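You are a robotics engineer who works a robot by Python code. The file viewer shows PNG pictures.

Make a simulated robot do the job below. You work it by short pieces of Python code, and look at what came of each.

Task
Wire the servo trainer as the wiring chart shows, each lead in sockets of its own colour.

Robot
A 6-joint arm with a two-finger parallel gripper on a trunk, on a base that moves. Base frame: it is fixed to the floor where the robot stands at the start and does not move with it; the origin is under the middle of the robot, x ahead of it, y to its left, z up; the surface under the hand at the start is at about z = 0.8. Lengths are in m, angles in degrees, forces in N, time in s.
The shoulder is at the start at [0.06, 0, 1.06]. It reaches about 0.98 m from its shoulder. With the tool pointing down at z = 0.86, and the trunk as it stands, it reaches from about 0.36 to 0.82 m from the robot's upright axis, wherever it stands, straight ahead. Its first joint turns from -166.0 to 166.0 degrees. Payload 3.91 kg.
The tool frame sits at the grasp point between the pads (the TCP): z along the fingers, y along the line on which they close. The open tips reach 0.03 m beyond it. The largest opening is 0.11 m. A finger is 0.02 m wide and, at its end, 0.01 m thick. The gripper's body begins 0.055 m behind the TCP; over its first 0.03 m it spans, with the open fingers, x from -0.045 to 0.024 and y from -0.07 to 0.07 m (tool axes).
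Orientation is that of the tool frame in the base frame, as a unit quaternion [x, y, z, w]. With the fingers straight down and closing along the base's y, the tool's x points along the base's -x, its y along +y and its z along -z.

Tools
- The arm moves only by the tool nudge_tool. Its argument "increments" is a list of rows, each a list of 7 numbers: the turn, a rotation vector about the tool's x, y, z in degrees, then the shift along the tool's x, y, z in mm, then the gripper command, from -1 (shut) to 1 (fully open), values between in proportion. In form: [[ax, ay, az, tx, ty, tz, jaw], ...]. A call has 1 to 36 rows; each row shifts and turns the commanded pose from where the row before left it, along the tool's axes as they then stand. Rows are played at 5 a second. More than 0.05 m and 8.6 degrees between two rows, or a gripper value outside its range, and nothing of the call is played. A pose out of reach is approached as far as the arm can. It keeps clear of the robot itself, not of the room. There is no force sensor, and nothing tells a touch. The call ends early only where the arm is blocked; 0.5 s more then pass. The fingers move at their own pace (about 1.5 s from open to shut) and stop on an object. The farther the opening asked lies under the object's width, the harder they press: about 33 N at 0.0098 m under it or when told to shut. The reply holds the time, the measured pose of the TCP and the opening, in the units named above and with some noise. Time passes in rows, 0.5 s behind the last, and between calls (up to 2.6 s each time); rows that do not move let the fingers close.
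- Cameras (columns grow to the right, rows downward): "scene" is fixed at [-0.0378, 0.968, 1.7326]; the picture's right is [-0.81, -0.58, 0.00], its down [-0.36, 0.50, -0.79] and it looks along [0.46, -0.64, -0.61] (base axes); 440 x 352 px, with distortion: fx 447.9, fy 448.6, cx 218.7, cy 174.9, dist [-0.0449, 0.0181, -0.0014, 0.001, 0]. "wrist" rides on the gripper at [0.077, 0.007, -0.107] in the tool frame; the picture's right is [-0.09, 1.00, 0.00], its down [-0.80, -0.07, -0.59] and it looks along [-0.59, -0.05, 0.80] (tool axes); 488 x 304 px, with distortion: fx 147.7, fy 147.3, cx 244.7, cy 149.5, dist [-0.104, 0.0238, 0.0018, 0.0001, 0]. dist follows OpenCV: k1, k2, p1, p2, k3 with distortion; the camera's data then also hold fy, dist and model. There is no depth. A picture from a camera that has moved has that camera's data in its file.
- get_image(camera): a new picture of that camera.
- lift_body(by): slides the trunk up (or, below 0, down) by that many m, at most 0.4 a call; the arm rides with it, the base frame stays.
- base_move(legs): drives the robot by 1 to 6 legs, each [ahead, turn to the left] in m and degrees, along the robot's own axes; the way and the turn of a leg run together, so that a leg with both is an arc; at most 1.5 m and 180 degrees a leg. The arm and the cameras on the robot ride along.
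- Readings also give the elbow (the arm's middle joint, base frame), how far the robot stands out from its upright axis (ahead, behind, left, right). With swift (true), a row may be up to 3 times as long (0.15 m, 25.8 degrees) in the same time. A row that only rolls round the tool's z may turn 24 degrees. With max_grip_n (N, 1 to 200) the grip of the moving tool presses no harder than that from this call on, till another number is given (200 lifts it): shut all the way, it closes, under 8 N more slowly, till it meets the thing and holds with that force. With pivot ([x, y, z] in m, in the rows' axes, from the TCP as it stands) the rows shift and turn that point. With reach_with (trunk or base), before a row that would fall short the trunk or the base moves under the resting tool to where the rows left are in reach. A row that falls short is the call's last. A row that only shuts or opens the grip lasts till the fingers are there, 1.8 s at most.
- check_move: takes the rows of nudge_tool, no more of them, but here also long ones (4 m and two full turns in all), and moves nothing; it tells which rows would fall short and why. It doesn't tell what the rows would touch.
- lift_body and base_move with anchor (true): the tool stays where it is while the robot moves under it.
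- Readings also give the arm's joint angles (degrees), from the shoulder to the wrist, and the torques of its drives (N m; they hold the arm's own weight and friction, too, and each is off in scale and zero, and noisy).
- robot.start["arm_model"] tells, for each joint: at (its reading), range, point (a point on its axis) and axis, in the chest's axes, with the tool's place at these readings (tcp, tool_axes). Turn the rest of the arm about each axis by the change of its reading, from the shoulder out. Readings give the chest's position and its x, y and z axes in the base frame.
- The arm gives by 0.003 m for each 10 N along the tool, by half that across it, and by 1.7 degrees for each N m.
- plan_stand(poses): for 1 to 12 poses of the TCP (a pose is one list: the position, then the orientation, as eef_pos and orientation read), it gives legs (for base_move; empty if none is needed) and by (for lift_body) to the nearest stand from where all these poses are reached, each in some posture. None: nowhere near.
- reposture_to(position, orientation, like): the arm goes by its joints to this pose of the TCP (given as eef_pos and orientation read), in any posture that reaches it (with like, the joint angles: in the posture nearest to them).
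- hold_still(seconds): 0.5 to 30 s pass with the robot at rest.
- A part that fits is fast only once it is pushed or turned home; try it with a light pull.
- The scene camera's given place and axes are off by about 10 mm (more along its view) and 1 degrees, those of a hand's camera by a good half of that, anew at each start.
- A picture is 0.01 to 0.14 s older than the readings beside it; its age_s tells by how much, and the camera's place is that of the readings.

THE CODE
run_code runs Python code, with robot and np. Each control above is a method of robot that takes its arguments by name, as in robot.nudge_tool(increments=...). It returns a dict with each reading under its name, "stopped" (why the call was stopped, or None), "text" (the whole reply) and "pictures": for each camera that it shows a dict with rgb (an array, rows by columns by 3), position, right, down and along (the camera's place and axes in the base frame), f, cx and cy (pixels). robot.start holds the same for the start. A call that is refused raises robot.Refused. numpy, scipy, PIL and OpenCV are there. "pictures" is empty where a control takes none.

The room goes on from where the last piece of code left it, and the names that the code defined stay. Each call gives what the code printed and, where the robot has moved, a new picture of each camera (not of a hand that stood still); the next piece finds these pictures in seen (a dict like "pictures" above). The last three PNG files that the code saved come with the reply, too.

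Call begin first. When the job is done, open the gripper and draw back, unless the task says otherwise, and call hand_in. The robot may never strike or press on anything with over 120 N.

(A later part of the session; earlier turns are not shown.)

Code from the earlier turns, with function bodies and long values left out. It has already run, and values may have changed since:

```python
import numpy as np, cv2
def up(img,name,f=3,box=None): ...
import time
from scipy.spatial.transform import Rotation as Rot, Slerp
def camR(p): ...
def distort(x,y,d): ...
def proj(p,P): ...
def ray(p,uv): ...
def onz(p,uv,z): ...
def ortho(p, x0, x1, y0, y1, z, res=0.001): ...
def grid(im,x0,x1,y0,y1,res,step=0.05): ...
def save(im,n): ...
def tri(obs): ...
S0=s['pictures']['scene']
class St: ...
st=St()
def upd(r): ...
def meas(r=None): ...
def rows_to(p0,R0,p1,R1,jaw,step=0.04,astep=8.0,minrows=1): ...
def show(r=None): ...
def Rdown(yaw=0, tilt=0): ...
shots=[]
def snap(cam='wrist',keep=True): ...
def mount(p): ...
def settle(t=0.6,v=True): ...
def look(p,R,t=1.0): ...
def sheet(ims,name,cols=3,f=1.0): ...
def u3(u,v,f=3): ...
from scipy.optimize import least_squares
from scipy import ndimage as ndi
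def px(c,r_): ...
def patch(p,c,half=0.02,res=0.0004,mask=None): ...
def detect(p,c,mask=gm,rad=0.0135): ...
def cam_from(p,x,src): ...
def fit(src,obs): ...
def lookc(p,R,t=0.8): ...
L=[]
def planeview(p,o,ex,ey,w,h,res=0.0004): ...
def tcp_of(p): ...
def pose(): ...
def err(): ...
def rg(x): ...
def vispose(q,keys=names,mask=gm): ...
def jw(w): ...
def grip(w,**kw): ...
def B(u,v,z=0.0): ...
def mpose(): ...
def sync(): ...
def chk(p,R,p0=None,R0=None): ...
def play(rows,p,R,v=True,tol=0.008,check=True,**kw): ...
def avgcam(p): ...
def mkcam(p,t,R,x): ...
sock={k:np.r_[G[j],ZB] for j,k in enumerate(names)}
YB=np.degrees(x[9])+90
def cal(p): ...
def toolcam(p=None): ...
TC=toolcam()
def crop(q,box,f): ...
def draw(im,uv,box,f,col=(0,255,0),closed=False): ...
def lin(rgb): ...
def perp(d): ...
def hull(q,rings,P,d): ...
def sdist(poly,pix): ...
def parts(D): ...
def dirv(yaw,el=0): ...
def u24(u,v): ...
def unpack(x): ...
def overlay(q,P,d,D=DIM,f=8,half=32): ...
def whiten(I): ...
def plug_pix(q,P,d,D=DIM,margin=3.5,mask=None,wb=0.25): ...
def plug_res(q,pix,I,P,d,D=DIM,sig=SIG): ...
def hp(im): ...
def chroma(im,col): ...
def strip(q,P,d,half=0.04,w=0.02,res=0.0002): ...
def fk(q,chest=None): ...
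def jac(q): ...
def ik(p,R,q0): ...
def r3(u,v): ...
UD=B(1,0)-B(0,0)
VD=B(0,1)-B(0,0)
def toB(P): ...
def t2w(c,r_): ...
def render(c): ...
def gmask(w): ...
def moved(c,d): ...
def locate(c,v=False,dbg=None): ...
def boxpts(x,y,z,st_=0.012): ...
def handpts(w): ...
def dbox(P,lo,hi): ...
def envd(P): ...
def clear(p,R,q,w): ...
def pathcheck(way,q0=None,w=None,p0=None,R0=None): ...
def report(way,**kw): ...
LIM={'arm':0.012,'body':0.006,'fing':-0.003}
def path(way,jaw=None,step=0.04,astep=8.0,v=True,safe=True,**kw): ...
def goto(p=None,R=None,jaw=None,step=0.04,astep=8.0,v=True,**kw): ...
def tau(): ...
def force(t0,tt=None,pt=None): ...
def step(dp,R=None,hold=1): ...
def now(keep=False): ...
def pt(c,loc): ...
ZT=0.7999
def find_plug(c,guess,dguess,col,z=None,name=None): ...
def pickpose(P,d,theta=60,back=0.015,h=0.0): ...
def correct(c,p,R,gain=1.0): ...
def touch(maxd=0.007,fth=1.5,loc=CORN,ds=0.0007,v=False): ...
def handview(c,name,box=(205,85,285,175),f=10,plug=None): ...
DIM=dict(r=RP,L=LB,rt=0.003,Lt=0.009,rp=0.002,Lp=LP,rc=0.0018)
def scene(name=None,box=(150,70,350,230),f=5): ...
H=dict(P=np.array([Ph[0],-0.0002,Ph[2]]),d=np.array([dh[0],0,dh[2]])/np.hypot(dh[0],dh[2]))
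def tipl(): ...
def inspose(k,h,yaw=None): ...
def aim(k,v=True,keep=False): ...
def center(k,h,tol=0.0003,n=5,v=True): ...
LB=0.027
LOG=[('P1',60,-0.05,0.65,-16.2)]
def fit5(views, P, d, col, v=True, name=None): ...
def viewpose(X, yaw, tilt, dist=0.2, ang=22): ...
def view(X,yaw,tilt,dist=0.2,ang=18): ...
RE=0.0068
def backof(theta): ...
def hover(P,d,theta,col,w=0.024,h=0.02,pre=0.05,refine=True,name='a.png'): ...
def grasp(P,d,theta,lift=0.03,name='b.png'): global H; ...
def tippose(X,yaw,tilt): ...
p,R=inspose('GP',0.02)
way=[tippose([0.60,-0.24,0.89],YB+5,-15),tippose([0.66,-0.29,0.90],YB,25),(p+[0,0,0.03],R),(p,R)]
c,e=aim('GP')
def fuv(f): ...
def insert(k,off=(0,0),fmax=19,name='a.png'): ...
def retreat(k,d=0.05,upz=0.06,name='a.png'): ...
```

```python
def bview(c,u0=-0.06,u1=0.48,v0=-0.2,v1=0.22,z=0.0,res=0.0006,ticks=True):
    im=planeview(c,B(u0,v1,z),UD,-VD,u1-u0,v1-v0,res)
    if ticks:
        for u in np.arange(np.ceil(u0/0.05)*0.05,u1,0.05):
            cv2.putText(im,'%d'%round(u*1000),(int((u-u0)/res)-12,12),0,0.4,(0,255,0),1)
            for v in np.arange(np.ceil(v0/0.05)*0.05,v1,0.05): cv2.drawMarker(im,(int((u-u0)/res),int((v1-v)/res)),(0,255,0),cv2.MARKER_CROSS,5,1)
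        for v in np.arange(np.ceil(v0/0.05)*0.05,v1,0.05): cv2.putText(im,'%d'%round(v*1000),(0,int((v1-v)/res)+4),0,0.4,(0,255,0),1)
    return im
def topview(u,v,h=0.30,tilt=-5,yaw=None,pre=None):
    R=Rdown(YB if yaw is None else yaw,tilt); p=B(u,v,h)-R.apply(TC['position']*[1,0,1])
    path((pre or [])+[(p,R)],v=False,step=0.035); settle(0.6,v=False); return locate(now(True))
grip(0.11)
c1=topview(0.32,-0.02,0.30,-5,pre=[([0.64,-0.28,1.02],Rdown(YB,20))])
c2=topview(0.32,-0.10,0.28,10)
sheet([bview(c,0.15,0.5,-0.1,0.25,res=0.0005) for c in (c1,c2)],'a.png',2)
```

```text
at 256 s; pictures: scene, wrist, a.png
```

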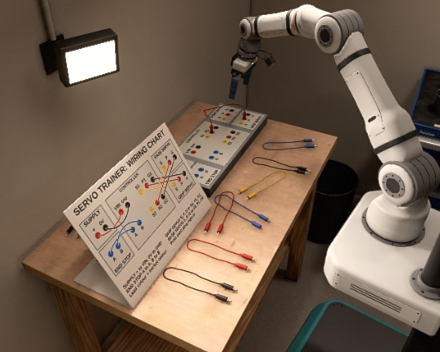

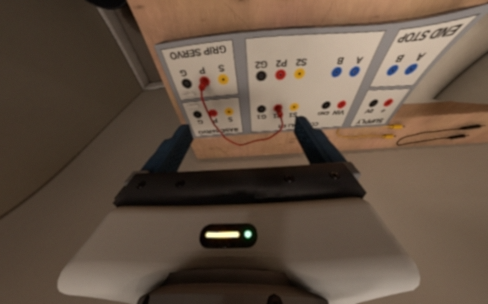

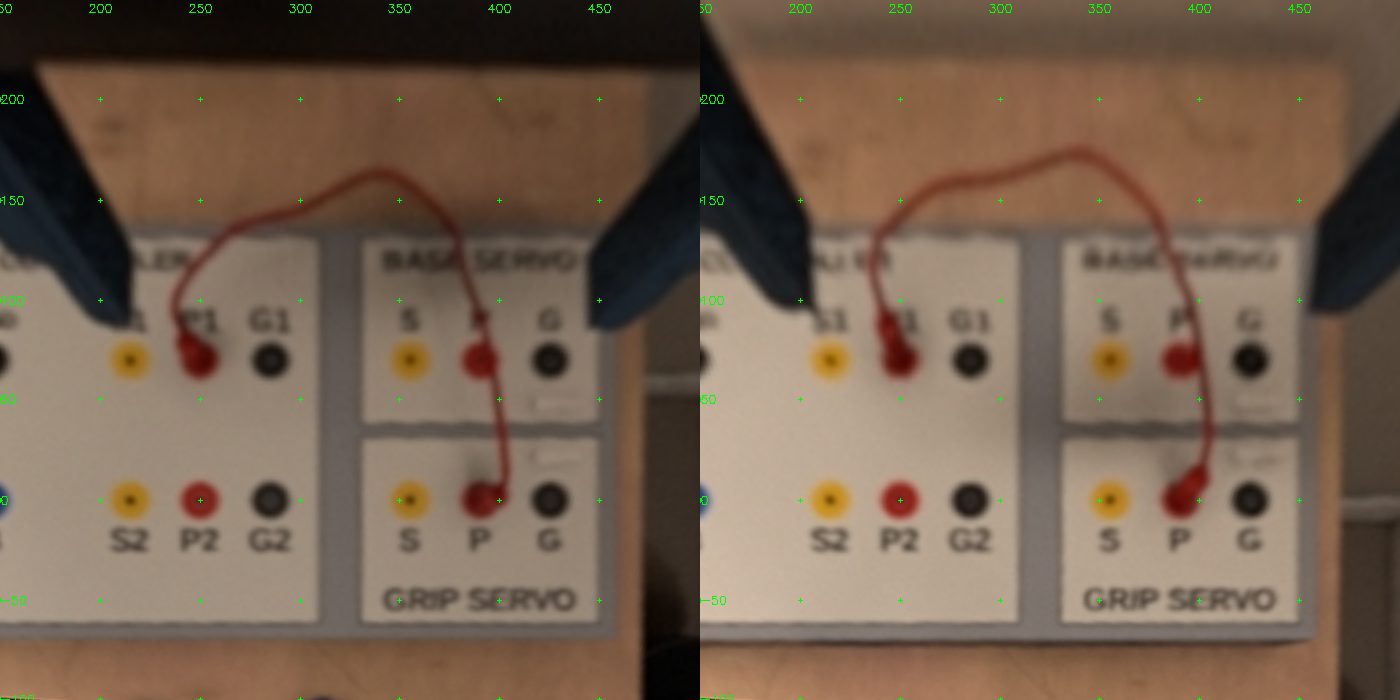

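```python
c=cal(shots[L[3]['id']])
Pa,da=find_plug(c,(0.35,0.25),(-1,0),'red',z=ZT+RE); Pb,db=find_plug(c,(0.345,0.287),(-1,0),'red',z=ZT+RE)
pre=[([0.5,0.0,1.05],Rdown(0,0)),([0.38,0.22,0.97],Rdown(0,-30))]
for th in (50,55,60):
    p,R=pickpose(Pa,da,th,backof(th),0.0); report(pre+[(p+[0,0,0.07],R),(p,R)],w=0.024)
    p,R=pickpose(Pa,da,th,backof(th),0.0); report(pre+[(p+[0,0,0.07],R)],w=0.024)
```

```text
plug front [0.3451 0.2476 0.8067] dir 189.1 score 0.87
plug front [0.339  0.2847 0.8067] dir 189.2 score 0.87
{'body-table': 27, 'fing-table': -1} qmin [-30.  12.   0.  69.   0.  53. -33.] qmax [ 22.  53.   0. 116.  17.  82.  19.] min|q6| 53 step 4 ikerr 0.0
{} qmin [-30.  12.   0.  69.   0.  53. -33.] qmax [ 22.  45.   0. 116.  16.  82.  19.] min|q6| 53 step 4 ikerr 0.0
{'arm-chart': 23, 'body-table': 20, 'fing-table': -1} qmin [-30.  12.   0.  69.   0.  53. -33.] qmax [ 22.  56.   0. 116.  17.  87.  19.] min|q6| 53 step 5 ikerr 0.0
{} qmin [-30.  12.   0.  69.   0.  53. -33.] qmax [ 22.  48.   0. 116.  17.  87.  19.] min|q6| 53 step 5 ikerr 0.0
{'arm-chart': 6, 'body-chart': 38, 'body-table': 12, 'fing-table': -1} qmin [-29.  12.   0.  69.   0.  53. -33.] qmax [ 22.  59.   0. 116.  18.  92.  19.] min|q6| 53 step 4 ikerr 0.0
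{} qmin [-29.  12.   0.  69.   0.  53. -33.] qmax [ 22.  51.   0. 116.  18.  92.  19.] min|q6| 53 step 4 ikerr 0.0
at 256 s; pictures: none, as the robot has not moved
```

```python
path(pre,jaw=jw(0.024),v=False)
P2,d2=hover(Pa,da,54,'red'); show()
```

```text
plug front [0.3445 0.2477 0.8067] dir -170.7 score 0.82
shift mm [-0.6  0.1  0. ]
t 261.3 pos [0.3831 0.2555 0.843 ] err mm [ 4.1  2.4 -2.6] rot err [ 0.42  0.09 -0.47] open 0.0247 q [-29.8, 53.7, 0.0, 96.4, 17.3, 82.3, 10.0] stopped None
at 261 s; pictures: scene, wrist, a.png
```

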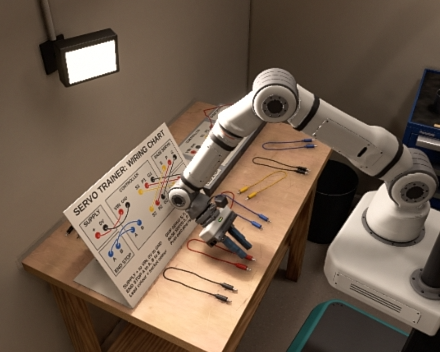

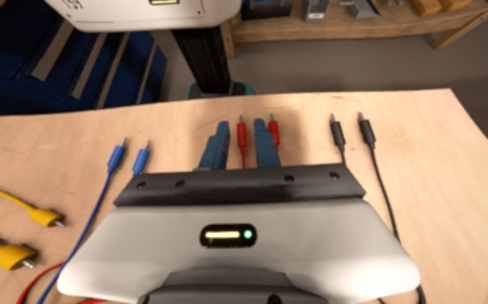

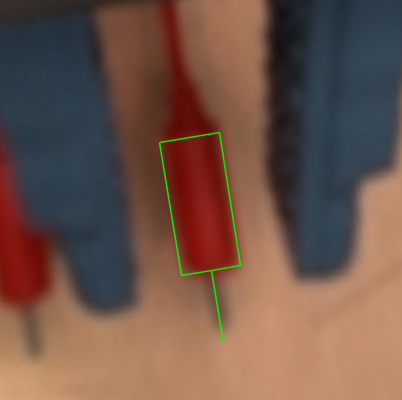

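```python
def refineH(c,col,apply=True):
    # front edge of the body along the axis (top silhouette), and lateral centre
    n_=np.array([H['d'][2],0,-H['d'][0]])
    vdir=H['P']-TC['position']; vdir/=np.linalg.norm(vdir)
    S=np.arange(-0.007,0.0071,0.0002); ch=chroma(c['rgb'],col).astype(np.float32)
    side=n_ if (n_@vdir)*(H['d']@vdir)<0 else -n_
    prof=0
    for y in (-0.0033,0.0033):
        uv=proj(TC,H['P']+side*0.005+[0,y,0]+S[:,None]*H['d']); prof=prof+ndi.map_coordinates(ch,[uv[:,1],uv[:,0]],order=3)/2
    a,b=prof[5:15].mean(),prof[-10:].mean(); k=np.argmax((prof-b)/(a-b)<0.5); s0=S[k]+0.0004
    print('front edge shift mm',round(s0*1000,1))
    if apply and abs(s0)<0.004: H['P']=H['P']+H['d']*s0
grasp((Pa+P2)/2,d2,54); refineH(shots[-1],'red')
```

```text
{'arm-chart': 27, 'body-table': 21, 'fing-table': -1} qmin [-30.  54.   0.  96.  17.  80.  10.] qmax [-30.  55.   0.  97.  17.  82.  10.] min|q6| 80 step 1 ikerr 0.0001
touch [-1.3  1.9  3.8] corner [0.3606 0.2505 0.8   ]
open 0.0109
{'P': array([ 0.00449019, -0.0002    ,  0.03845024]), 'd': array([0.58546852, 0.        , 0.81069514])}
open 0.0109
front edge shift mm -2.4
at 269 s; pictures: scene, wrist, b.png
```

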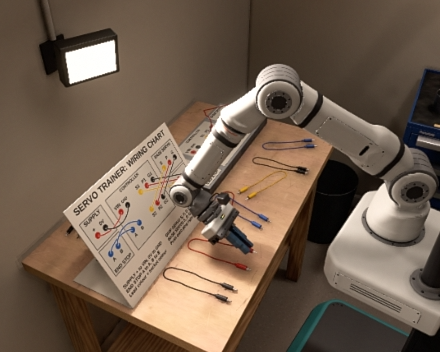

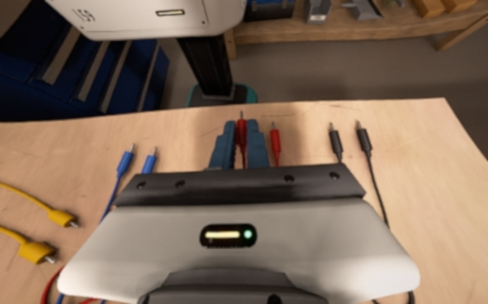

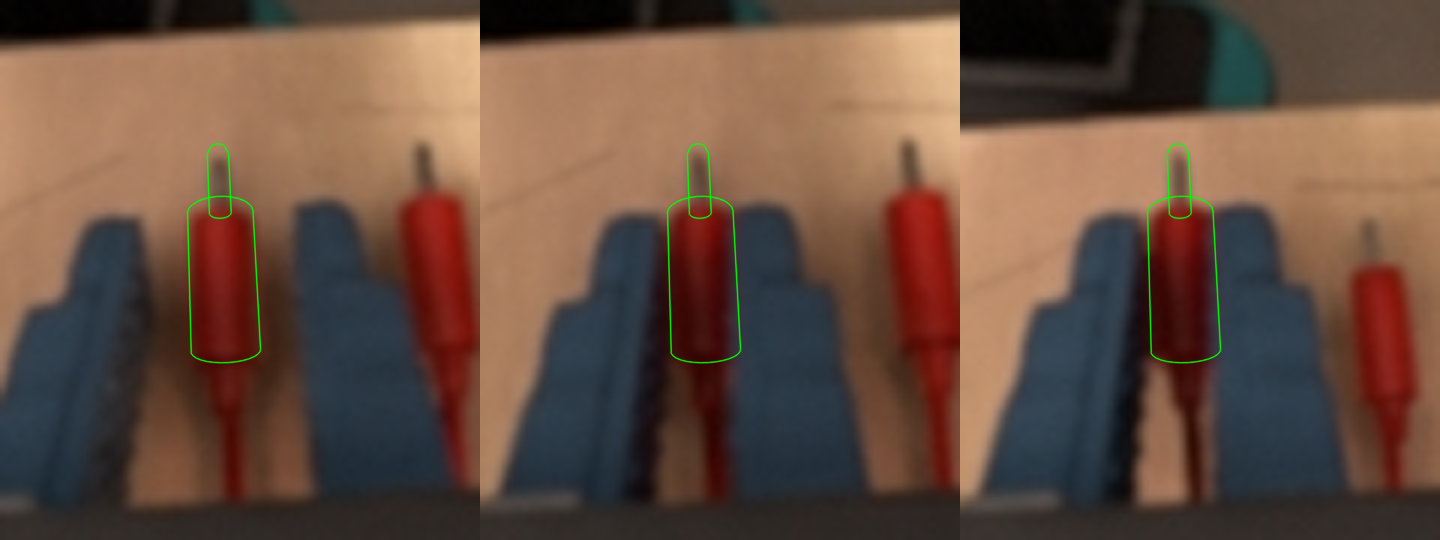

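```python
H['P']=H['P']+H['d']*0.0009
def backof(theta): return 0.02*np.cos(np.radians(theta))+0.0048
way=[([0.38,0.255,0.93],Rdown(9,-45)),([0.38,0.25,1.08],Rdown(9,-15)),([0.38,0.24,1.22],Rdown(9,0))]
report(way); path(way,step=0.02,astep=4); settle(1.5)
scene('a.png',box=(150,60,370,320),f=3.5)
```

```text
{} qmin [-37.  -1.   0.  98.   0.  71.  10.] qmax [-30.  52.   0. 110.  17.  83.  28.] min|q6| 71 step 4 ikerr 0.0
t 273.3 pos [0.3846 0.2384 1.2193] err mm [ 4.6 -1.6 -0.7] rot err [ 0.21  0.25 -0.28] open 0.0109 q [-36.3, -0.8, 0.0, 102.3, 0.4, 78.5, 27.5] stopped None
t 274.9 pos [0.3849 0.2386 1.219 ] err mm [ 4.9 -1.4 -1. ] rot err [ 0.21  0.25 -0.28] open 0.0108 q [-36.3, -0.7, 0.0, 102.3, 0.4, 78.5, 27.5] stopped None
at 275 s; pictures: scene, wrist, a.png
```

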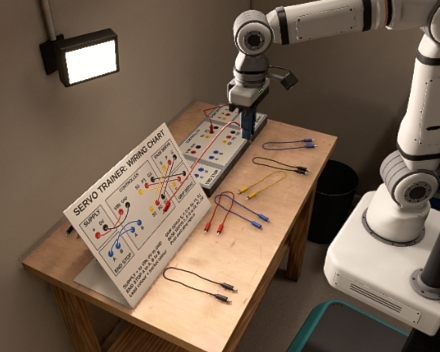

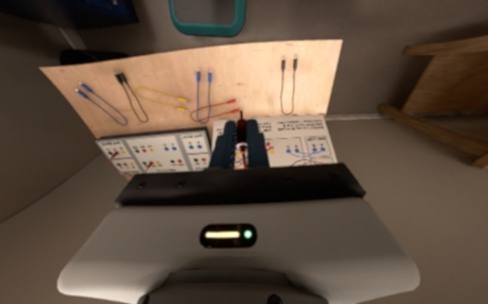

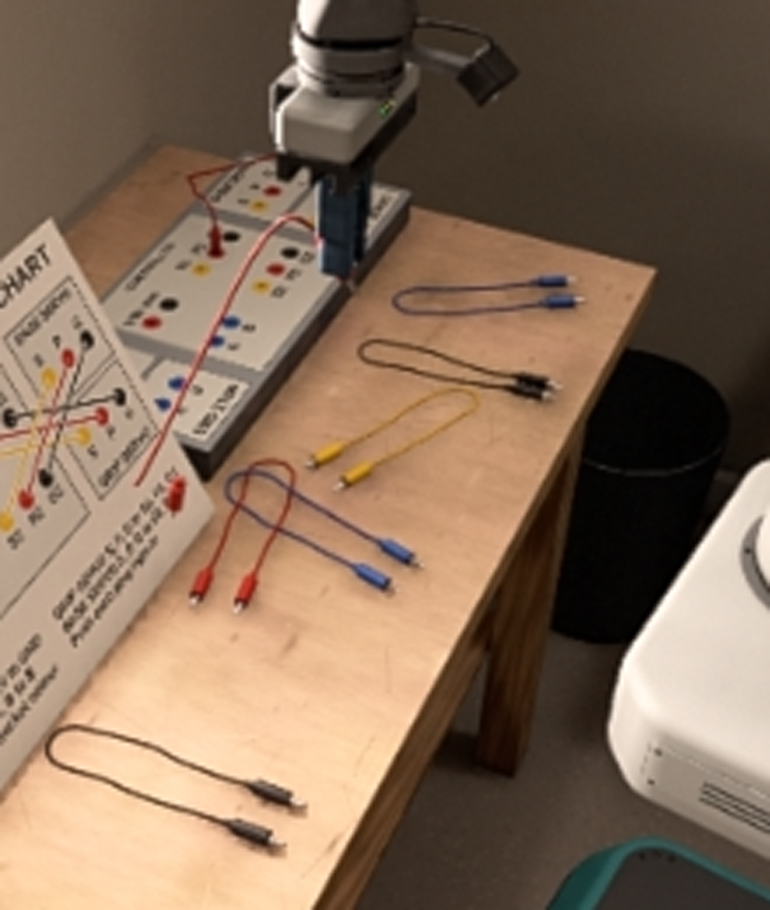

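```python
ims=[]
for i in range(6):
    ims.append(scene(box=(170,100,270,240),f=4)); settle(0.5+0.1*i,v=False)
sheet(ims,'a.png',3)
```

```text
at 284 s; pictures: scene, wrist, a.png
```

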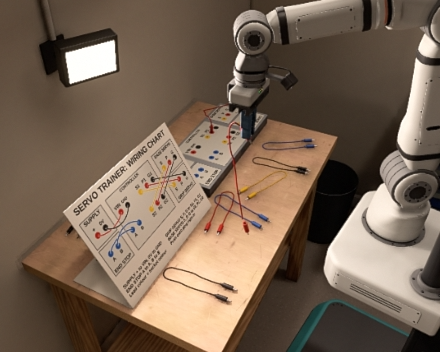

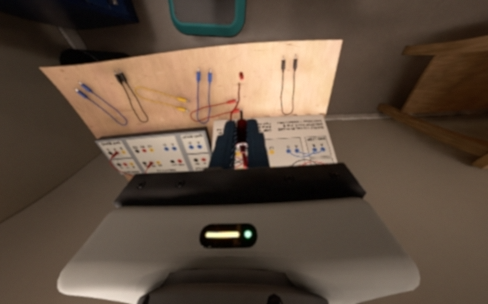

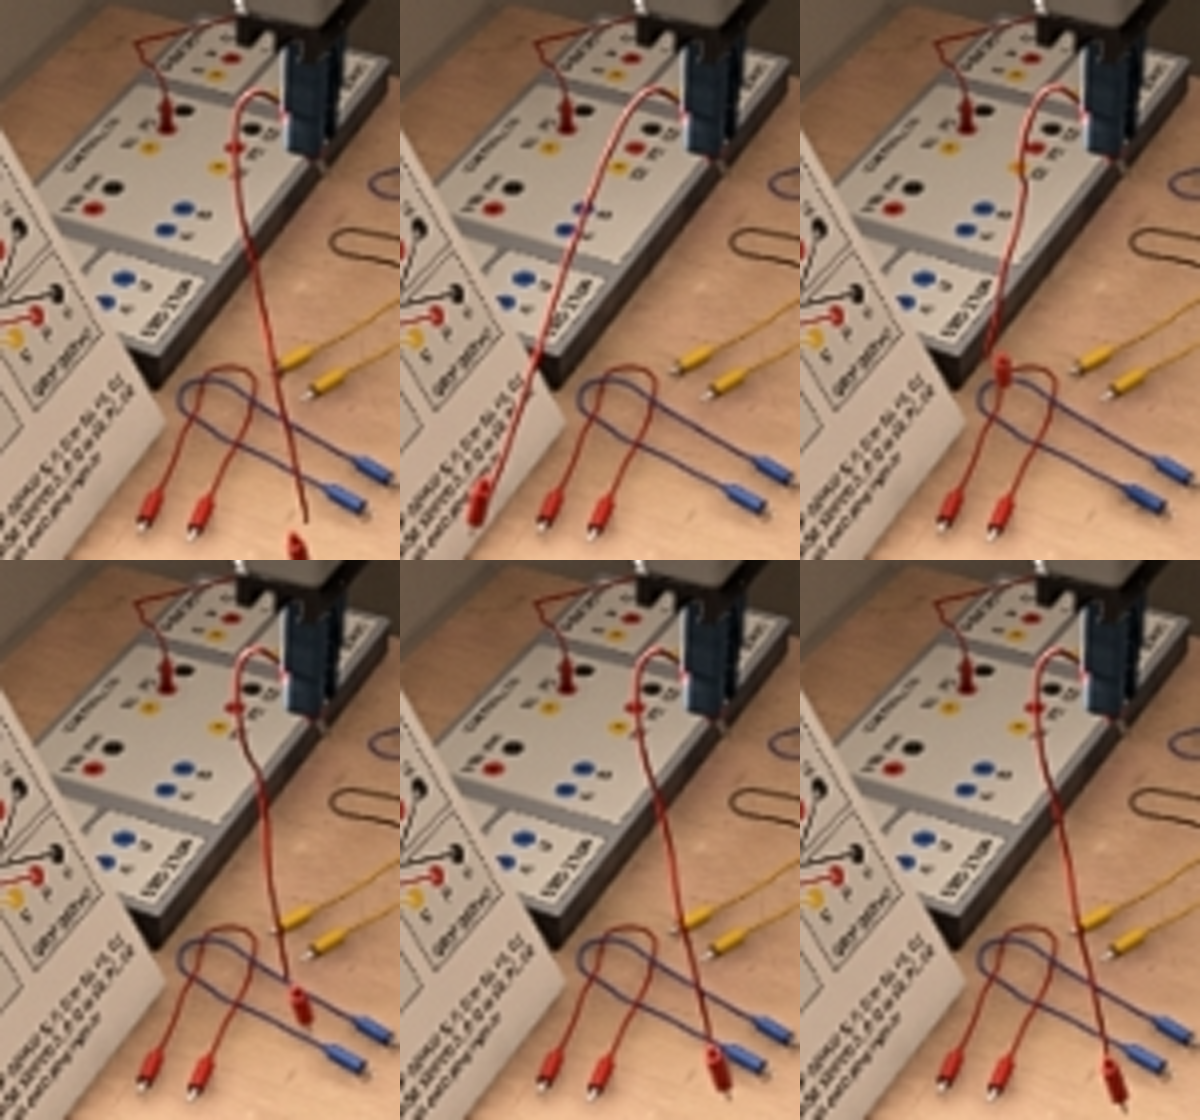

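```python
def stack(cam,n=7,box=None,f=4,dt=0.5):
    ims=[]
    for i in range(n):
        ims.append(snap(cam,keep=False)['rgb'].astype(np.float32)); settle(dt,v=False)
    A_=np.array(ims); med=np.median(A_,0); k=np.abs(A_-med).sum(3).argmax(0)
    im=np.take_along_axis(A_,k[None,...,None],0)[0].astype(np.uint8)
    return crop(dict(rgb=im),box,f)
t1=time.time(); settle(30,v=False); print(time.time()-t1)
a=stack('scene',box=(170,100,270,250)); settle(30,v=False); b_=stack('scene',box=(170,100,270,250))
sheet([a,b_],'a.png',2); print(st.last['opening'])
```

```text
21.03630781173706
0.011
at 354 s; pictures: scene, wrist, a.png
```

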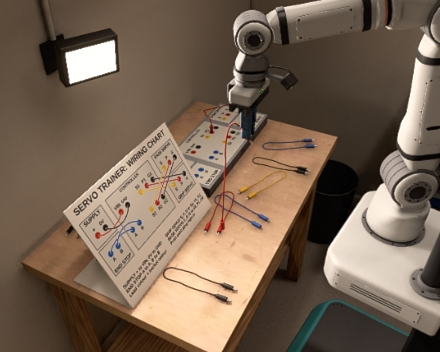

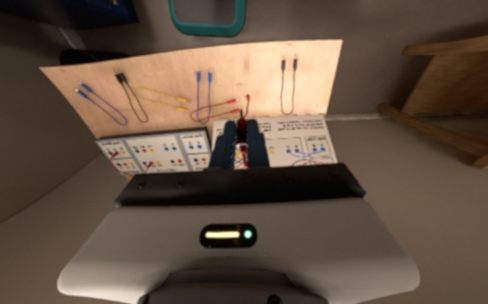

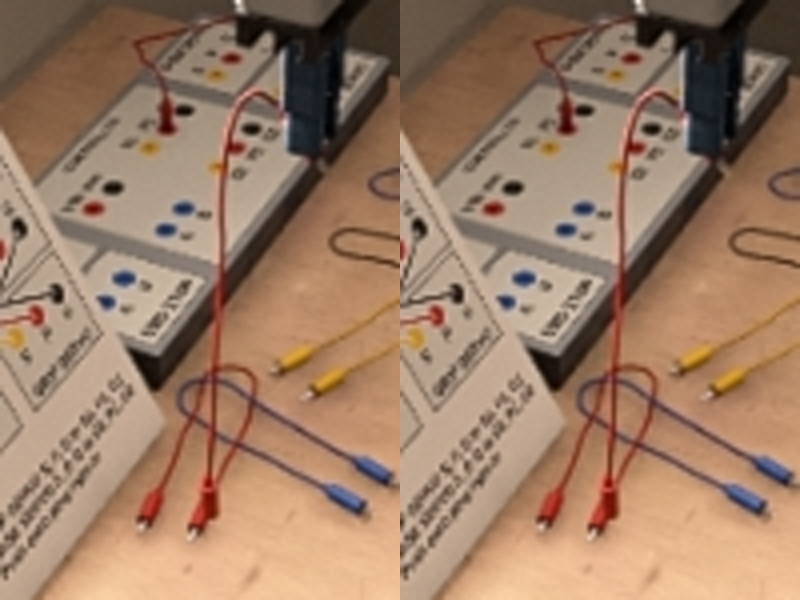

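```python
def s4(u,v): return (20+(u+0.5)/4-0.5,80+(v+0.5)/4-0.5)
pp=[(sock['BG'],s4(846,122)),(sock['BP'],s4(832,138)),(sock['BS'],s4(816,155)),(sock['GG'],s4(911,138)),(sock['GP'],s4(897,155)),(sock['GS'],s4(882,173)),(sock['G1'],s4(784,190)),(sock['P1'],s4(767,209)),(sock['S1'],s4(750,228)),(sock['G2'],s4(851,209)),(sock['P2'],s4(835,228)),(sock['S2'],s4(818,247)),(sock['GND'],s4(713,268)),(sock['VIN'],s4(694,288)),(sock['CB'],s4(783,288)),(sock['CA'],s4(765,310)),(sock['EB'],s4(724,358)),
(Pa-da*LB/2,s4(911,707)),(Pb-db*LB/2,s4(888,747)),(np.array([0.4015,0.0907,0.8067]),s4(974,549)),(np.array([0.4025,0.1288,0.8067]),s4(946,579)),(np.array([0.4445,-0.2329,0.8067]),s4(1119,319)),(B(-0.0712,0.055,0.225),s4(578,170))]
def scam(p,x):
    q=dict(p); R=Rot.from_rotvec(x[3:]).as_matrix()@camR(S0); q['position']=S0['position']+x[:3]; q['right'],q['down'],q['along']=R.T; return q
o=least_squares(lambda x:np.r_[(proj(scam(S0,x),np.array([a for a,_ in pp]))-np.array([b for _,b in pp])).ravel()/0.3,x[:3]/0.015,x[3:]/0.02],np.zeros(6),x_scale=0.01,loss='soft_l1'); XS=o.x
print(np.round(XS,4),np.sqrt((o.fun[:-6]**2).mean())*0.3)
def scn(): return scam(snap('scene'),XS)
sc=scn(); c=now()
X,e=tri([(sc,(222.3,225.5)),(c,(248,98))]); print(X,e,'rel',X-c['T'])
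up(c['rgb'][70:130,210:290],'a.png',8)
```

```text
[-0.0103 -0.0023  0.0119  0.0103  0.0054 -0.0126] 0.11353879885421977
[0.44031033 0.25607533 0.88630291] [array([-1. , -0.5]), array([-0.2, -1. ])] rel [ 0.05575482  0.0172027  -0.33237352]
at 354 s; pictures: a.png
```

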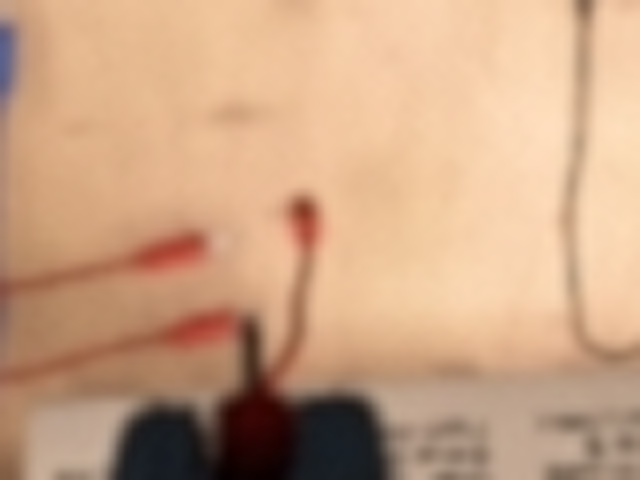

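```python
def smooth(way,n=34,v=False,safe=True):
    if safe:
        wst,qs,e=pathcheck(way)
        bad={k:round(v_*1000,1) for k,v_ in wst.items() if v_<max(LIM[k.split('-')[0]],0.005)}
        if bad: raise RuntimeError('clearance '+str(bad))
        if np.abs(np.diff(qs,axis=0)).max()>35: raise RuntimeError('near singular')
    Ps=np.array([st.p]+[np.array(a,float) for a,_ in way]); Rs=Rot.concatenate([st.R]+[b for _,b in way])
    seg=np.maximum(np.linalg.norm(np.diff(Ps,axis=0),axis=1),np.array([(Rs[i].inv()*Rs[i+1]).magnitude() for i in range(len(way))])*0.3)+1e-6
    S=np.r_[0,np.cumsum(seg)]; t=np.arange(n+1)/n; s_=np.clip((t-np.sin(2*np.pi*t)/(2*np.pi))*S[-1],0,S[-1])
    P=np.c_[[np.interp(s_,S,Ps[:,k]) for k in range(3)]].T; R=Slerp(S,Rs)(s_); rows=[]
    for i in range(n): rows+=rows_to(P[i],R[i],P[i+1],R[i+1],st.jaw,0.049,8.5)
    return play(rows,Ps[-1],Rs[-1],v=v,tol=0.01)
HO=np.array([0.056,0.017,0.0])
def hang(u,v,z): 
    p=B(u,v)-HO; p[2]=z; return p,Rdown(YB,0)
smooth([([0.42,-0.05,1.22],Rdown(YB,0)),hang(0.415,-0.18,1.21)],36); settle(4,v=False)
a=stack('scene',n=3,box=(230,60,340,200),f=4)
smooth([hang(0.415,-0.18,1.165),hang(0.415,-0.145,1.11),hang(0.415,-0.07,1.04)],30); settle(1)
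b_=scene(box=(230,60,340,200),f=4); sheet([a,b_],'a.png',2)
```

```text
t 374.0 pos [ 0.6031 -0.3586  1.0354] err mm [ 0.8  0.7 -4.6] rot err [-0.12  0.11 -0.13] open 0.011 q [33.4, 41.0, 0.0, 69.9, -0.1, 69.2, -42.1] stopped None
at 374 s; pictures: scene, wrist, a.png
```

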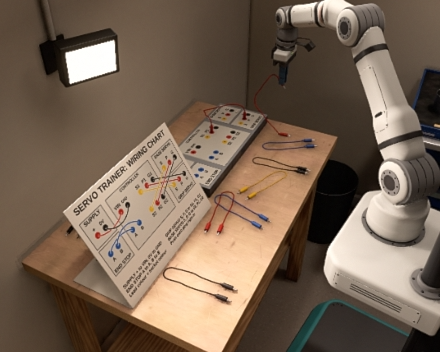

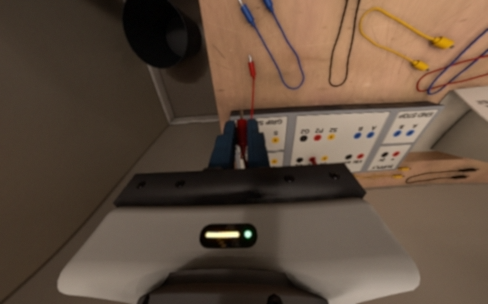

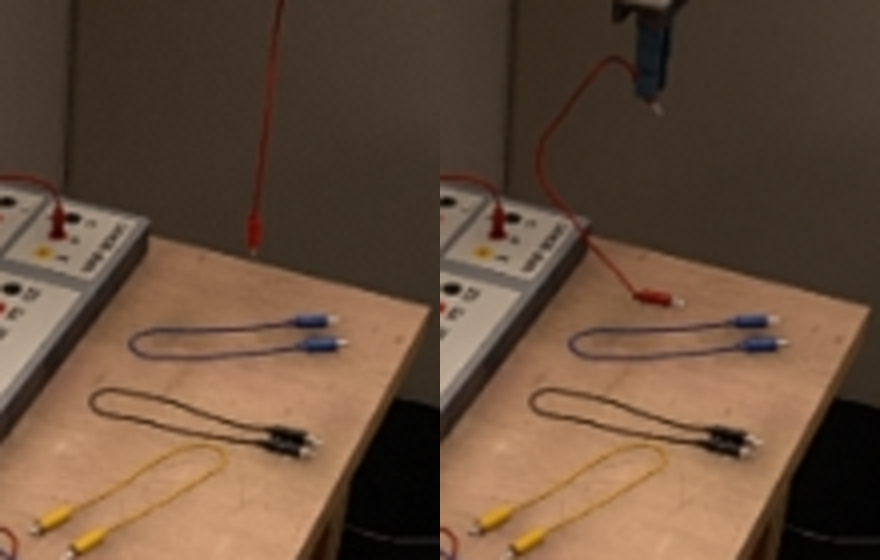

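```python
al=np.degrees(np.arctan2(H['d'][0],H['d'][2]))
way=[tippose(B(0.425,-0.02,0.11),YB+25,20),tippose(B(0.42,0.055,0.07),YB+40,al),tippose(B(0.412,0.07,0.03),YB+40,al)]
q_=report(way); report([inspose('BP',-0.015,YB+40)],p0=way[-1][0],R0=way[-1][1],q0=q_)
smooth(way,30); settle(0.8); c,e=aim('BP'); scene('b.png',box=(180,70,340,190),f=6); handview(c,'a.png',box=(130,20,400,180),f=4,plug=(H['P'],H['d']))
```

```text
{} qmin [ 33.  41.   0.  21.  -0.  65. -90.] qmax [ 34.  78.   0.  70.  36.  79. -42.] min|q6| 65 step 13 ikerr 0.0
{'fing-board': 2} qmin [ 32.  75.   0.  21.  36.  68. -95.] qmax [ 33.  78.   0.  36.  38.  78. -89.] min|q6| 68 step 7 ikerr 0.0
t 383.9 pos [ 0.7839 -0.3315  0.9138] err mm [ 0.3  0.7 -3.4] rot err [-0.04  0.06 -0.34] open 0.011 q [33.2, 77.9, 0.0, 22.1, 36.4, 77.1, -89.1] stopped None
tip-sock u,v,z mm [21.44  1.04 26.19] n 21 rms 0.07 axis [-0.1  0.1]
at 384 s; pictures: scene, wrist, b.png, a.png
```

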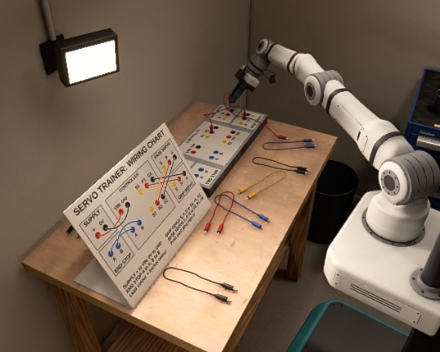

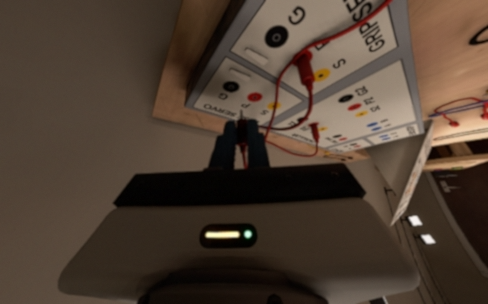

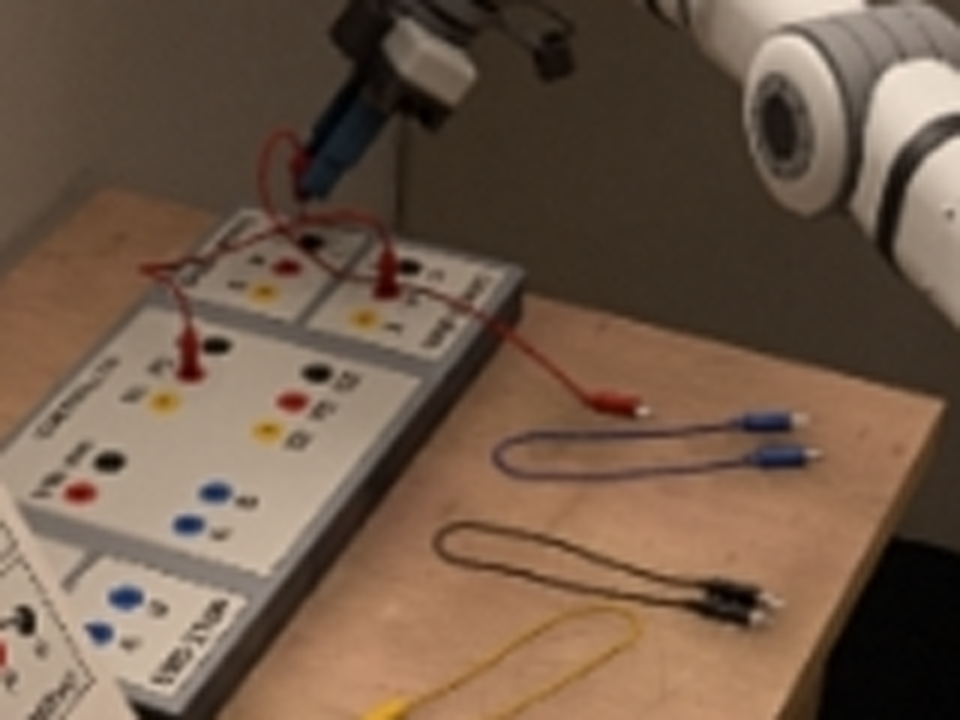

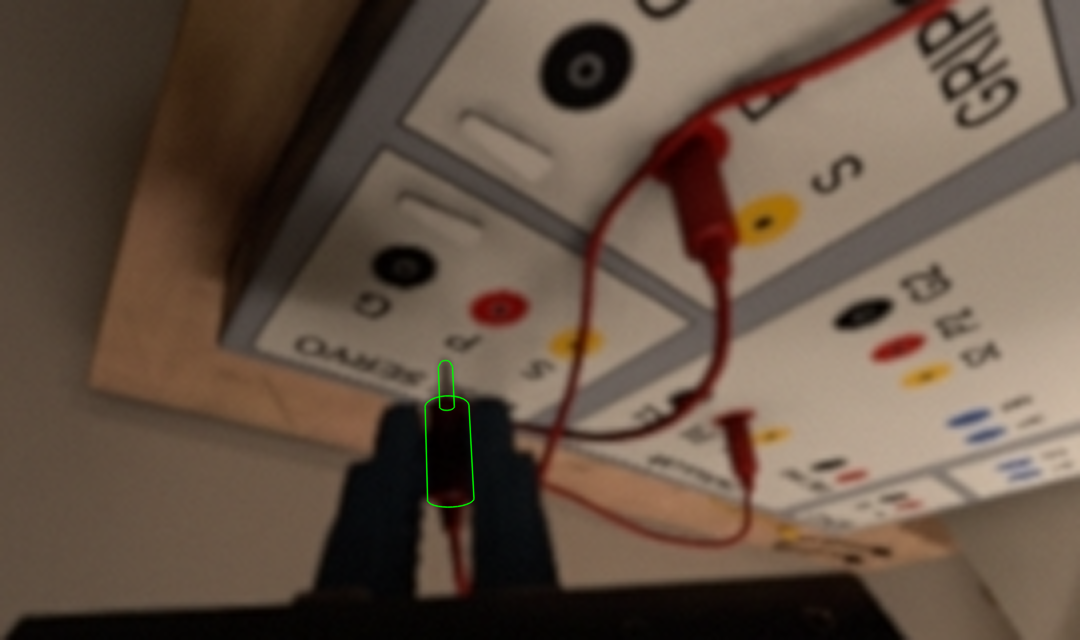

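```python
def insert(k,off=(0,0),fmax=19,name='a.png'):
    o_=off[0]*UD*0.001+off[1]*VD*0.001; log=[]
    def go(h,tol,n):
        for i in range(n):
            c,e=aim(k,v=False); ee=e-o_-[0,0,h]
            if np.hypot(ee[0],ee[1])<tol and abs(ee[2])<0.0012: break
            step(-ee*[0.85,0.85,1],hold=2)
        else: c,e=aim(k,v=False)
        return c,e
    c,e=go(0.009,0.001,2)
    t0=tau(); step([0,0,0],hold=0); t0=(t0+tau())/2
    c,e=go(0.003,0.00045,5); ims=[handview(c,None,box=(215,90,270,160),f=6)]
    if c['n']<6: raise RuntimeError('poor locate')
    zs=[]; state='?'
    for i in range(45):
        ee=e-o_; lat=-ee*[1,1,0]*0.5 if (e[2]>-0.003 and np.hypot(ee[0],ee[1])>0.0004) else np.zeros(3)
        step(lat+[0,0,-0.001 if e[2]>-0.006 else -0.0016]); c,e=aim(k,v=False); f=force(t0,pt=pt(c,tipl()))
        if c['n']>=4: zs.append((e[2],f[2]))
        log.append('%.1f,%.1f,%.1f:%.0f'%(e@UD*1e3,e@VD*1e3,e[2]*1e3,f[2]))
        if e[2]>-0.0035 and f[2]>4.5: state='miss'; break
        if np.hypot(f[0],f[1])>12: state='side force'; break
        if e[2]<-0.0185: state='too deep'; break
        if f[2]>fmax:
            state='home' if (e[2]<-0.0128 and zs[-3][0]-zs[-1][0]<0.0004) else 'stuck'; break
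    print(' '.join(log)); print(k,state,'F',fuv(f),'n',c['n'],'axis',np.round(np.degrees(c['TR'].apply(H['d'])[:2]),1),'open',st.last['opening'])
    ims.append(handview(c,None,box=(215,90,270,160),f=6)); st.t0=t0; LOG.append((k,state,np.round([e@UD*1e3,e@VD*1e3,e[2]*1e3],2)))
    if state=='miss':
        step([0,0,0.006]); sheet(ims,name,2); return state
    for i in range(14):
        step([0,0,0.002 if f[2]>5 else 0.001]); c,e=aim(k,v=False); f=force(t0,pt=pt(c,tipl()))
        if f[2]<2.0: break
    print('eased',fuv(f),round(e[2]*1e3,2))
    if state=='home':
        grip(0.021); settle(0.5,v=False); c,e=aim(k); ims.append(handview(c,None,box=(215,90,270,160),f=6))
    sheet(ims,name,len(ims)); return state
path([tippose(B(0.412,0.07,0.015),YB+40,al),inspose('BP',0.014,YB+40)],step=0.006,v=False); settle(0.5,v=False)
print(insert('BP'))
```

```text
-0.3,-0.0,2.2:0 -0.2,0.5,0.5:-0 -0.2,0.6,-0.8:-0 -0.5,0.0,-1.1:1 -0.5,-0.0,-1.2:2 -0.3,0.2,-1.3:5
BP miss F [-2.4  1.   4.7] n 15 axis [0.2 0.4] open 0.011
miss
at 393 s; pictures: scene, wrist, a.png
```

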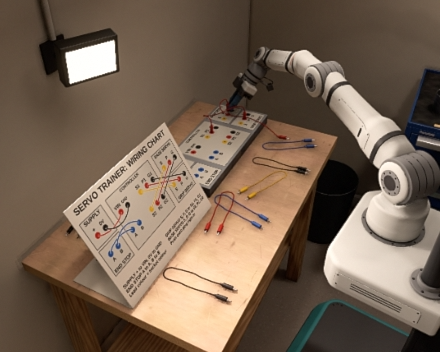

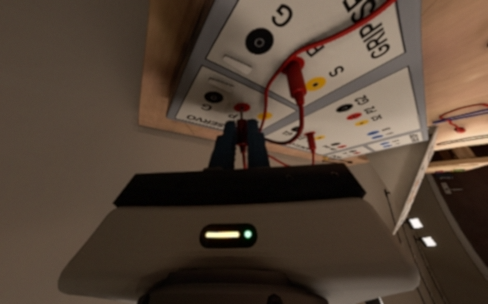

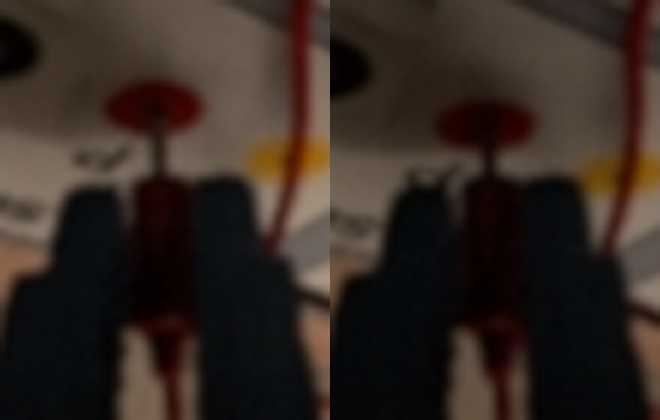

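```python
g_id=max(i for i,q in enumerate(shots) if abs(q['open']-0.0109)<0.0005); print(g_id,len(shots))
step([0,0,0.012]); settle(0.5,v=False); c=now(True)
def bright(im): 
    f=lin(im); return (np.clip(f/np.percentile(f,90),0,1)**(1/2.2)*255).astype(np.uint8)
def hv(c,plug=None,f=12,box=(222,100,262,160)):
    q=dict(c); q['rgb']=c['rgb'].copy(); q['rgb'][box[1]:box[3],box[0]:box[2]]=bright(c['rgb'][box[1]:box[3],box[0]:box[2]]); return handview(q,None,box=box,f=f,plug=plug)
sheet([hv(shots[g_id],(H['P'],H['d'])),hv(c,(H['P'],H['d'])),hv(c)],'a.png',3)
```

```text
64 65
at 394 s; pictures: scene, wrist, a.png
```

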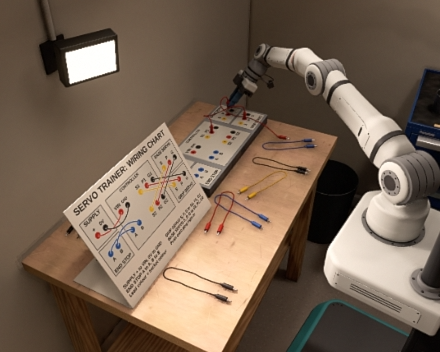

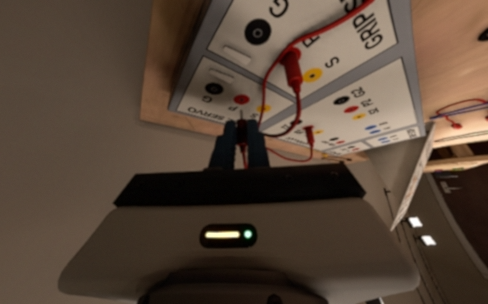

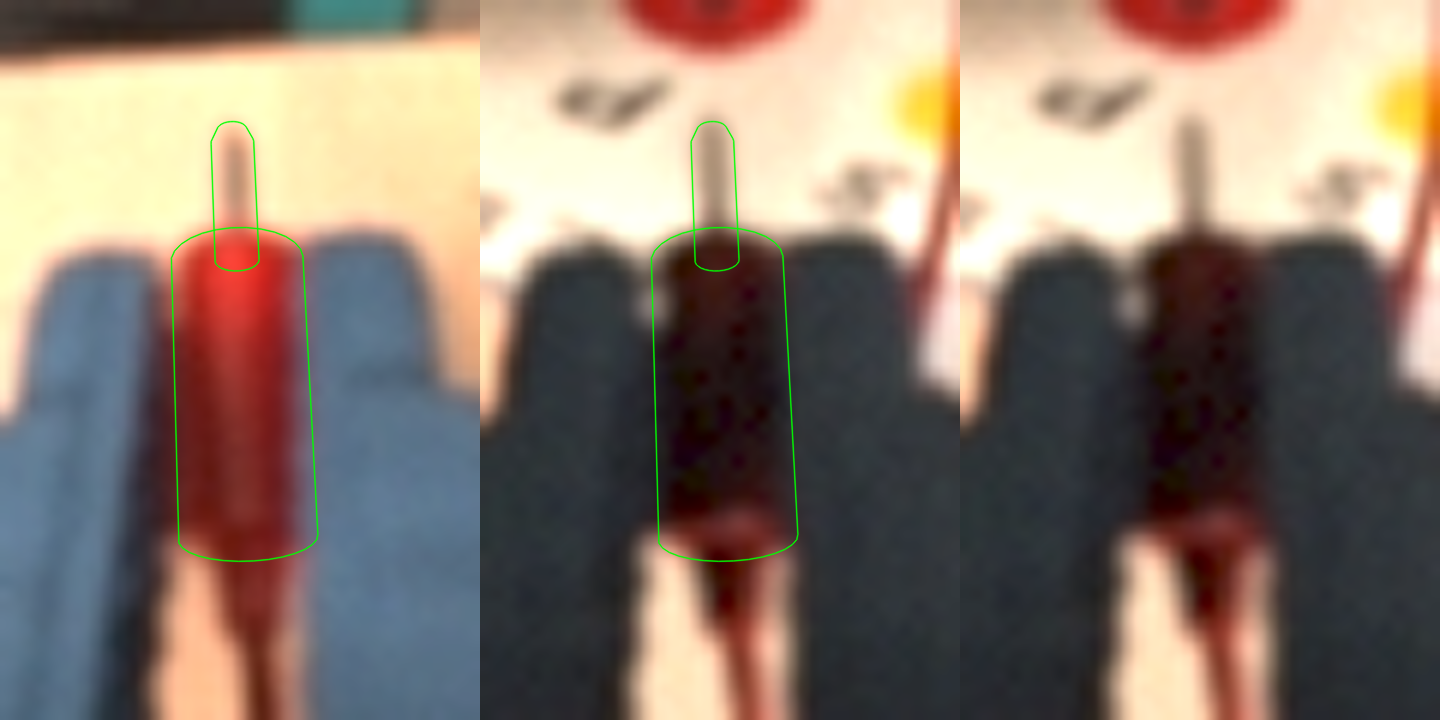

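```python
def shiftH(mm):
    # move the modelled plug toward the camera side
    H['P']=H['P']+np.array([H['d'][2],0,-H['d'][0]])*mm*0.001
shiftH(1.5)
print(insert('BP'))
```

```text
0.0,0.3,2.2:1 0.6,-0.2,0.3:0 -0.3,-0.4,-0.0:-0 -0.2,-0.1,-0.3:-0 -0.2,0.1,-1.9:0 -0.2,0.1,-1.8:0 0.1,0.2,-2.6:1 0.1,0.2,-3.3:2 0.1,0.2,-3.7:2 0.1,0.1,-4.3:4 0.1,0.1,-4.6:4 0.1,0.1,-6.8:3 0.1,0.1,-7.2:5 0.1,0.1,-7.9:7 0.2,0.1,-8.5:8 0.2,0.1,-9.1:10 0.2,0.1,-9.5:11 0.2,0.1,-10.0:13 0.3,-0.1,-13.6:11 0.3,-0.1,-13.6:12 0.4,-0.0,-13.6:15 0.3,0.0,-13.7:16 0.3,0.0,-13.7:21
BP home F [-0.4 -0.8 21.1] n 15 axis [1.  0.7] open 0.011
eased [-0.1  0.4  1.3] -13.69
tip-sock u,v,z mm [  0.26   0.21 -14.42] n 12 rms 0.1 axis [0.1 0.4]
home
at 414 s; pictures: scene, wrist, a.png
```

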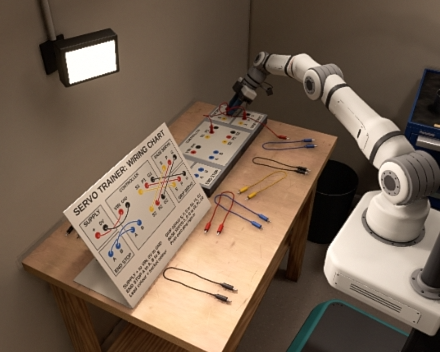

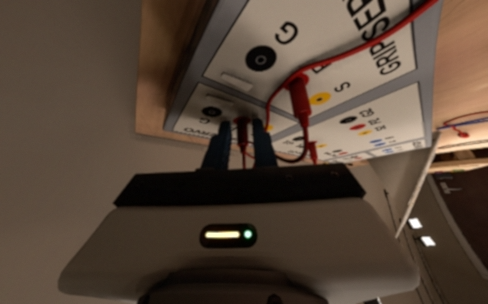

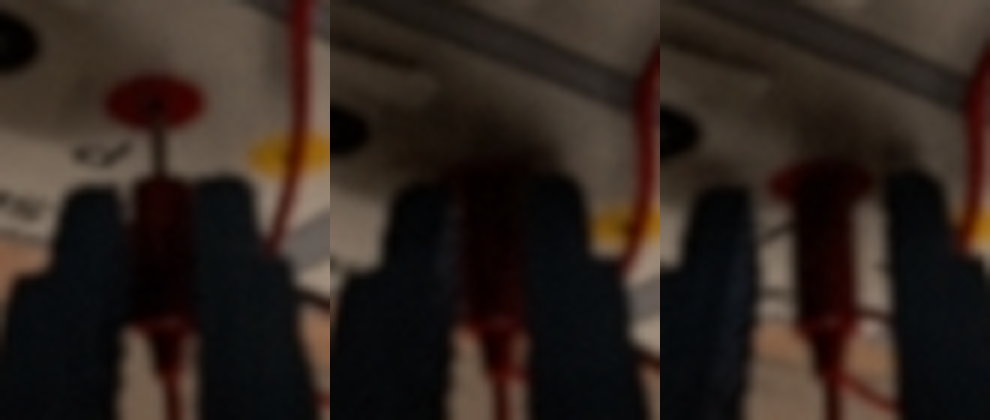

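```python
a=retreat('BP',d=0.05,upz=0.03,name=None)
path([(B(0.43,-0.06,0.17),Rdown(YB+20,20))],v=False)
c=topview(0.40,-0.16,0.24,0)
im=bview(c,0.25,0.5,-0.22,0.0,z=-0.0337,res=0.0005); save(np.hstack([im[:420],a]),'a.png'); scene('b.png',box=(180,70,340,190),f=6)
```

```text
F [ 0.4 -0.3  0.2]
at 422 s; pictures: scene, wrist, a.png, b.png
```

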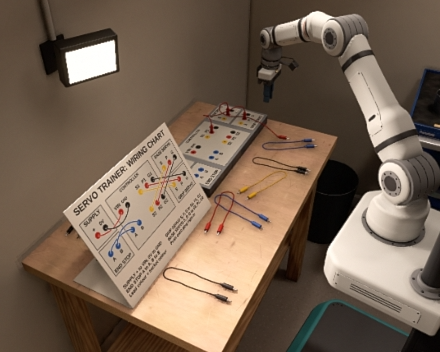

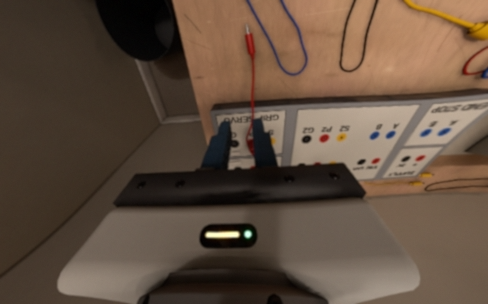

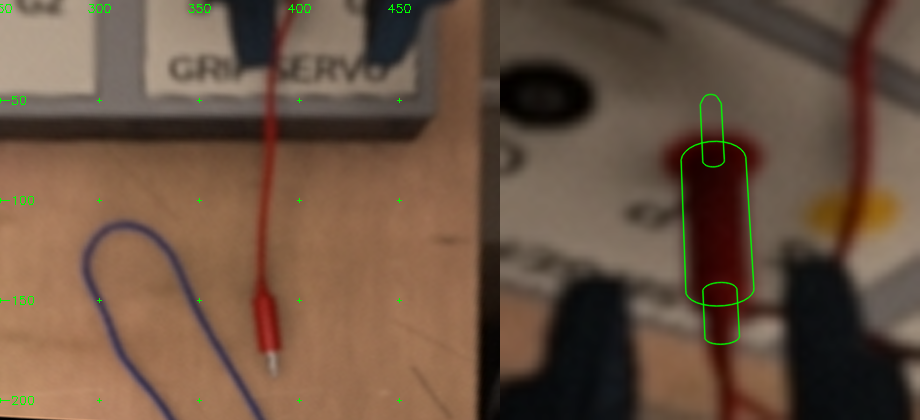

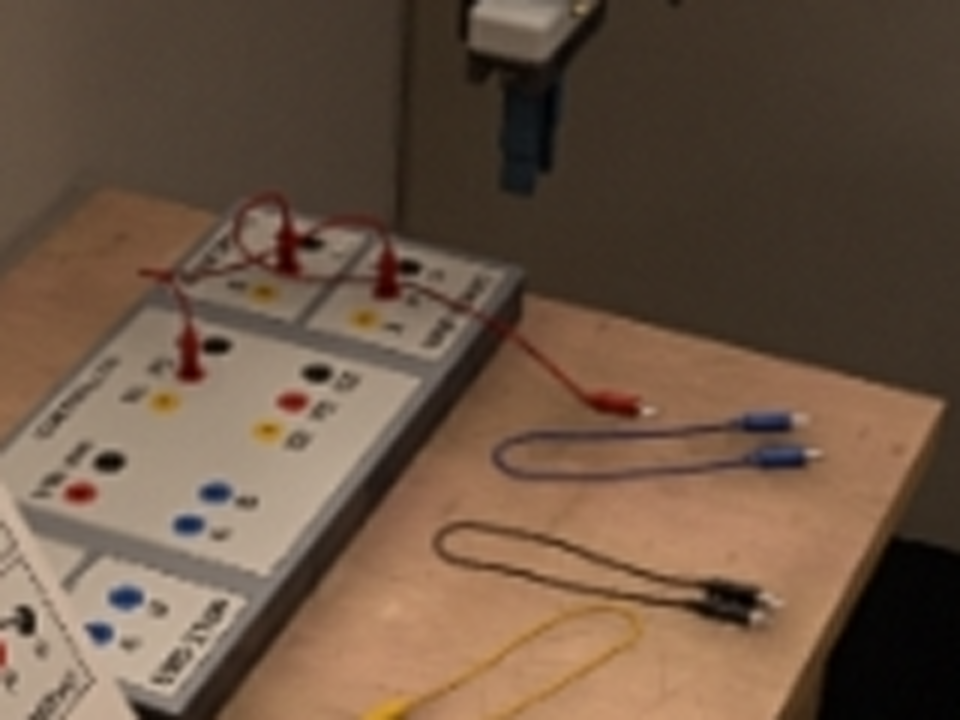

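```python
DONE=['P1','GP','BP']
_envd=envd
def envd(P):
    e=_envd(P); b=toB(P); dmin=np.full(len(P),9.)
    for k in DONE:
        s_=toB(sock[k]); dr=np.hypot(b[:,0]-s_[0],b[:,1]-s_[1])-np.where(b[:,2]<0.028,0.006,0.0035); dz=b[:,2]-0.037
        dmin=np.minimum(dmin,np.hypot(np.maximum(dr,0),np.maximum(dz,0))+np.minimum(np.maximum(dr,dz),0))
    e['plugs']=dmin; return e
def besttheta(P,d,hi=60,lo=34,m=0.007):
    for th in range(hi,lo-1,-2):
        p,R=pickpose(P,d,th,backof(th),0.0); q,e=ik(p,R,pathcheck([(p+[0,0,0.08],R)])[1][-1]); cl=clear(p,R,q,0.024)
        if e<1e-3 and min(v for k,v in cl.items() if k.startswith('body'))>m and min(v for k,v in cl.items() if k.startswith('arm'))>0.022 and abs(q[5])<112: 
            print('theta',th,{k:round(float(v)*1000) for k,v in cl.items() if v<0.04},np.round(q)); return th
    raise RuntimeError('no theta')
P,d=find_plug(c,B(0.383,-0.162)[:2],-VD,'red',z=ZT+RE)
th=besttheta(P,d)
P2,d2=hover(P,d,th,'red',w=0.022)
```

```text
plug front [ 0.5497 -0.3288  0.8067] dir -163.4 score 0.86
theta 36 {'fing-table': -1, 'body-board': 8} [ 24.  66.   0.  62. -23.  82. -32.]
plug front [ 0.5481 -0.3291  0.8067] dir -163.1 score 0.87
shift mm [-1.6 -0.4  0. ]
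at 424 s; pictures: scene, wrist, a.png
```

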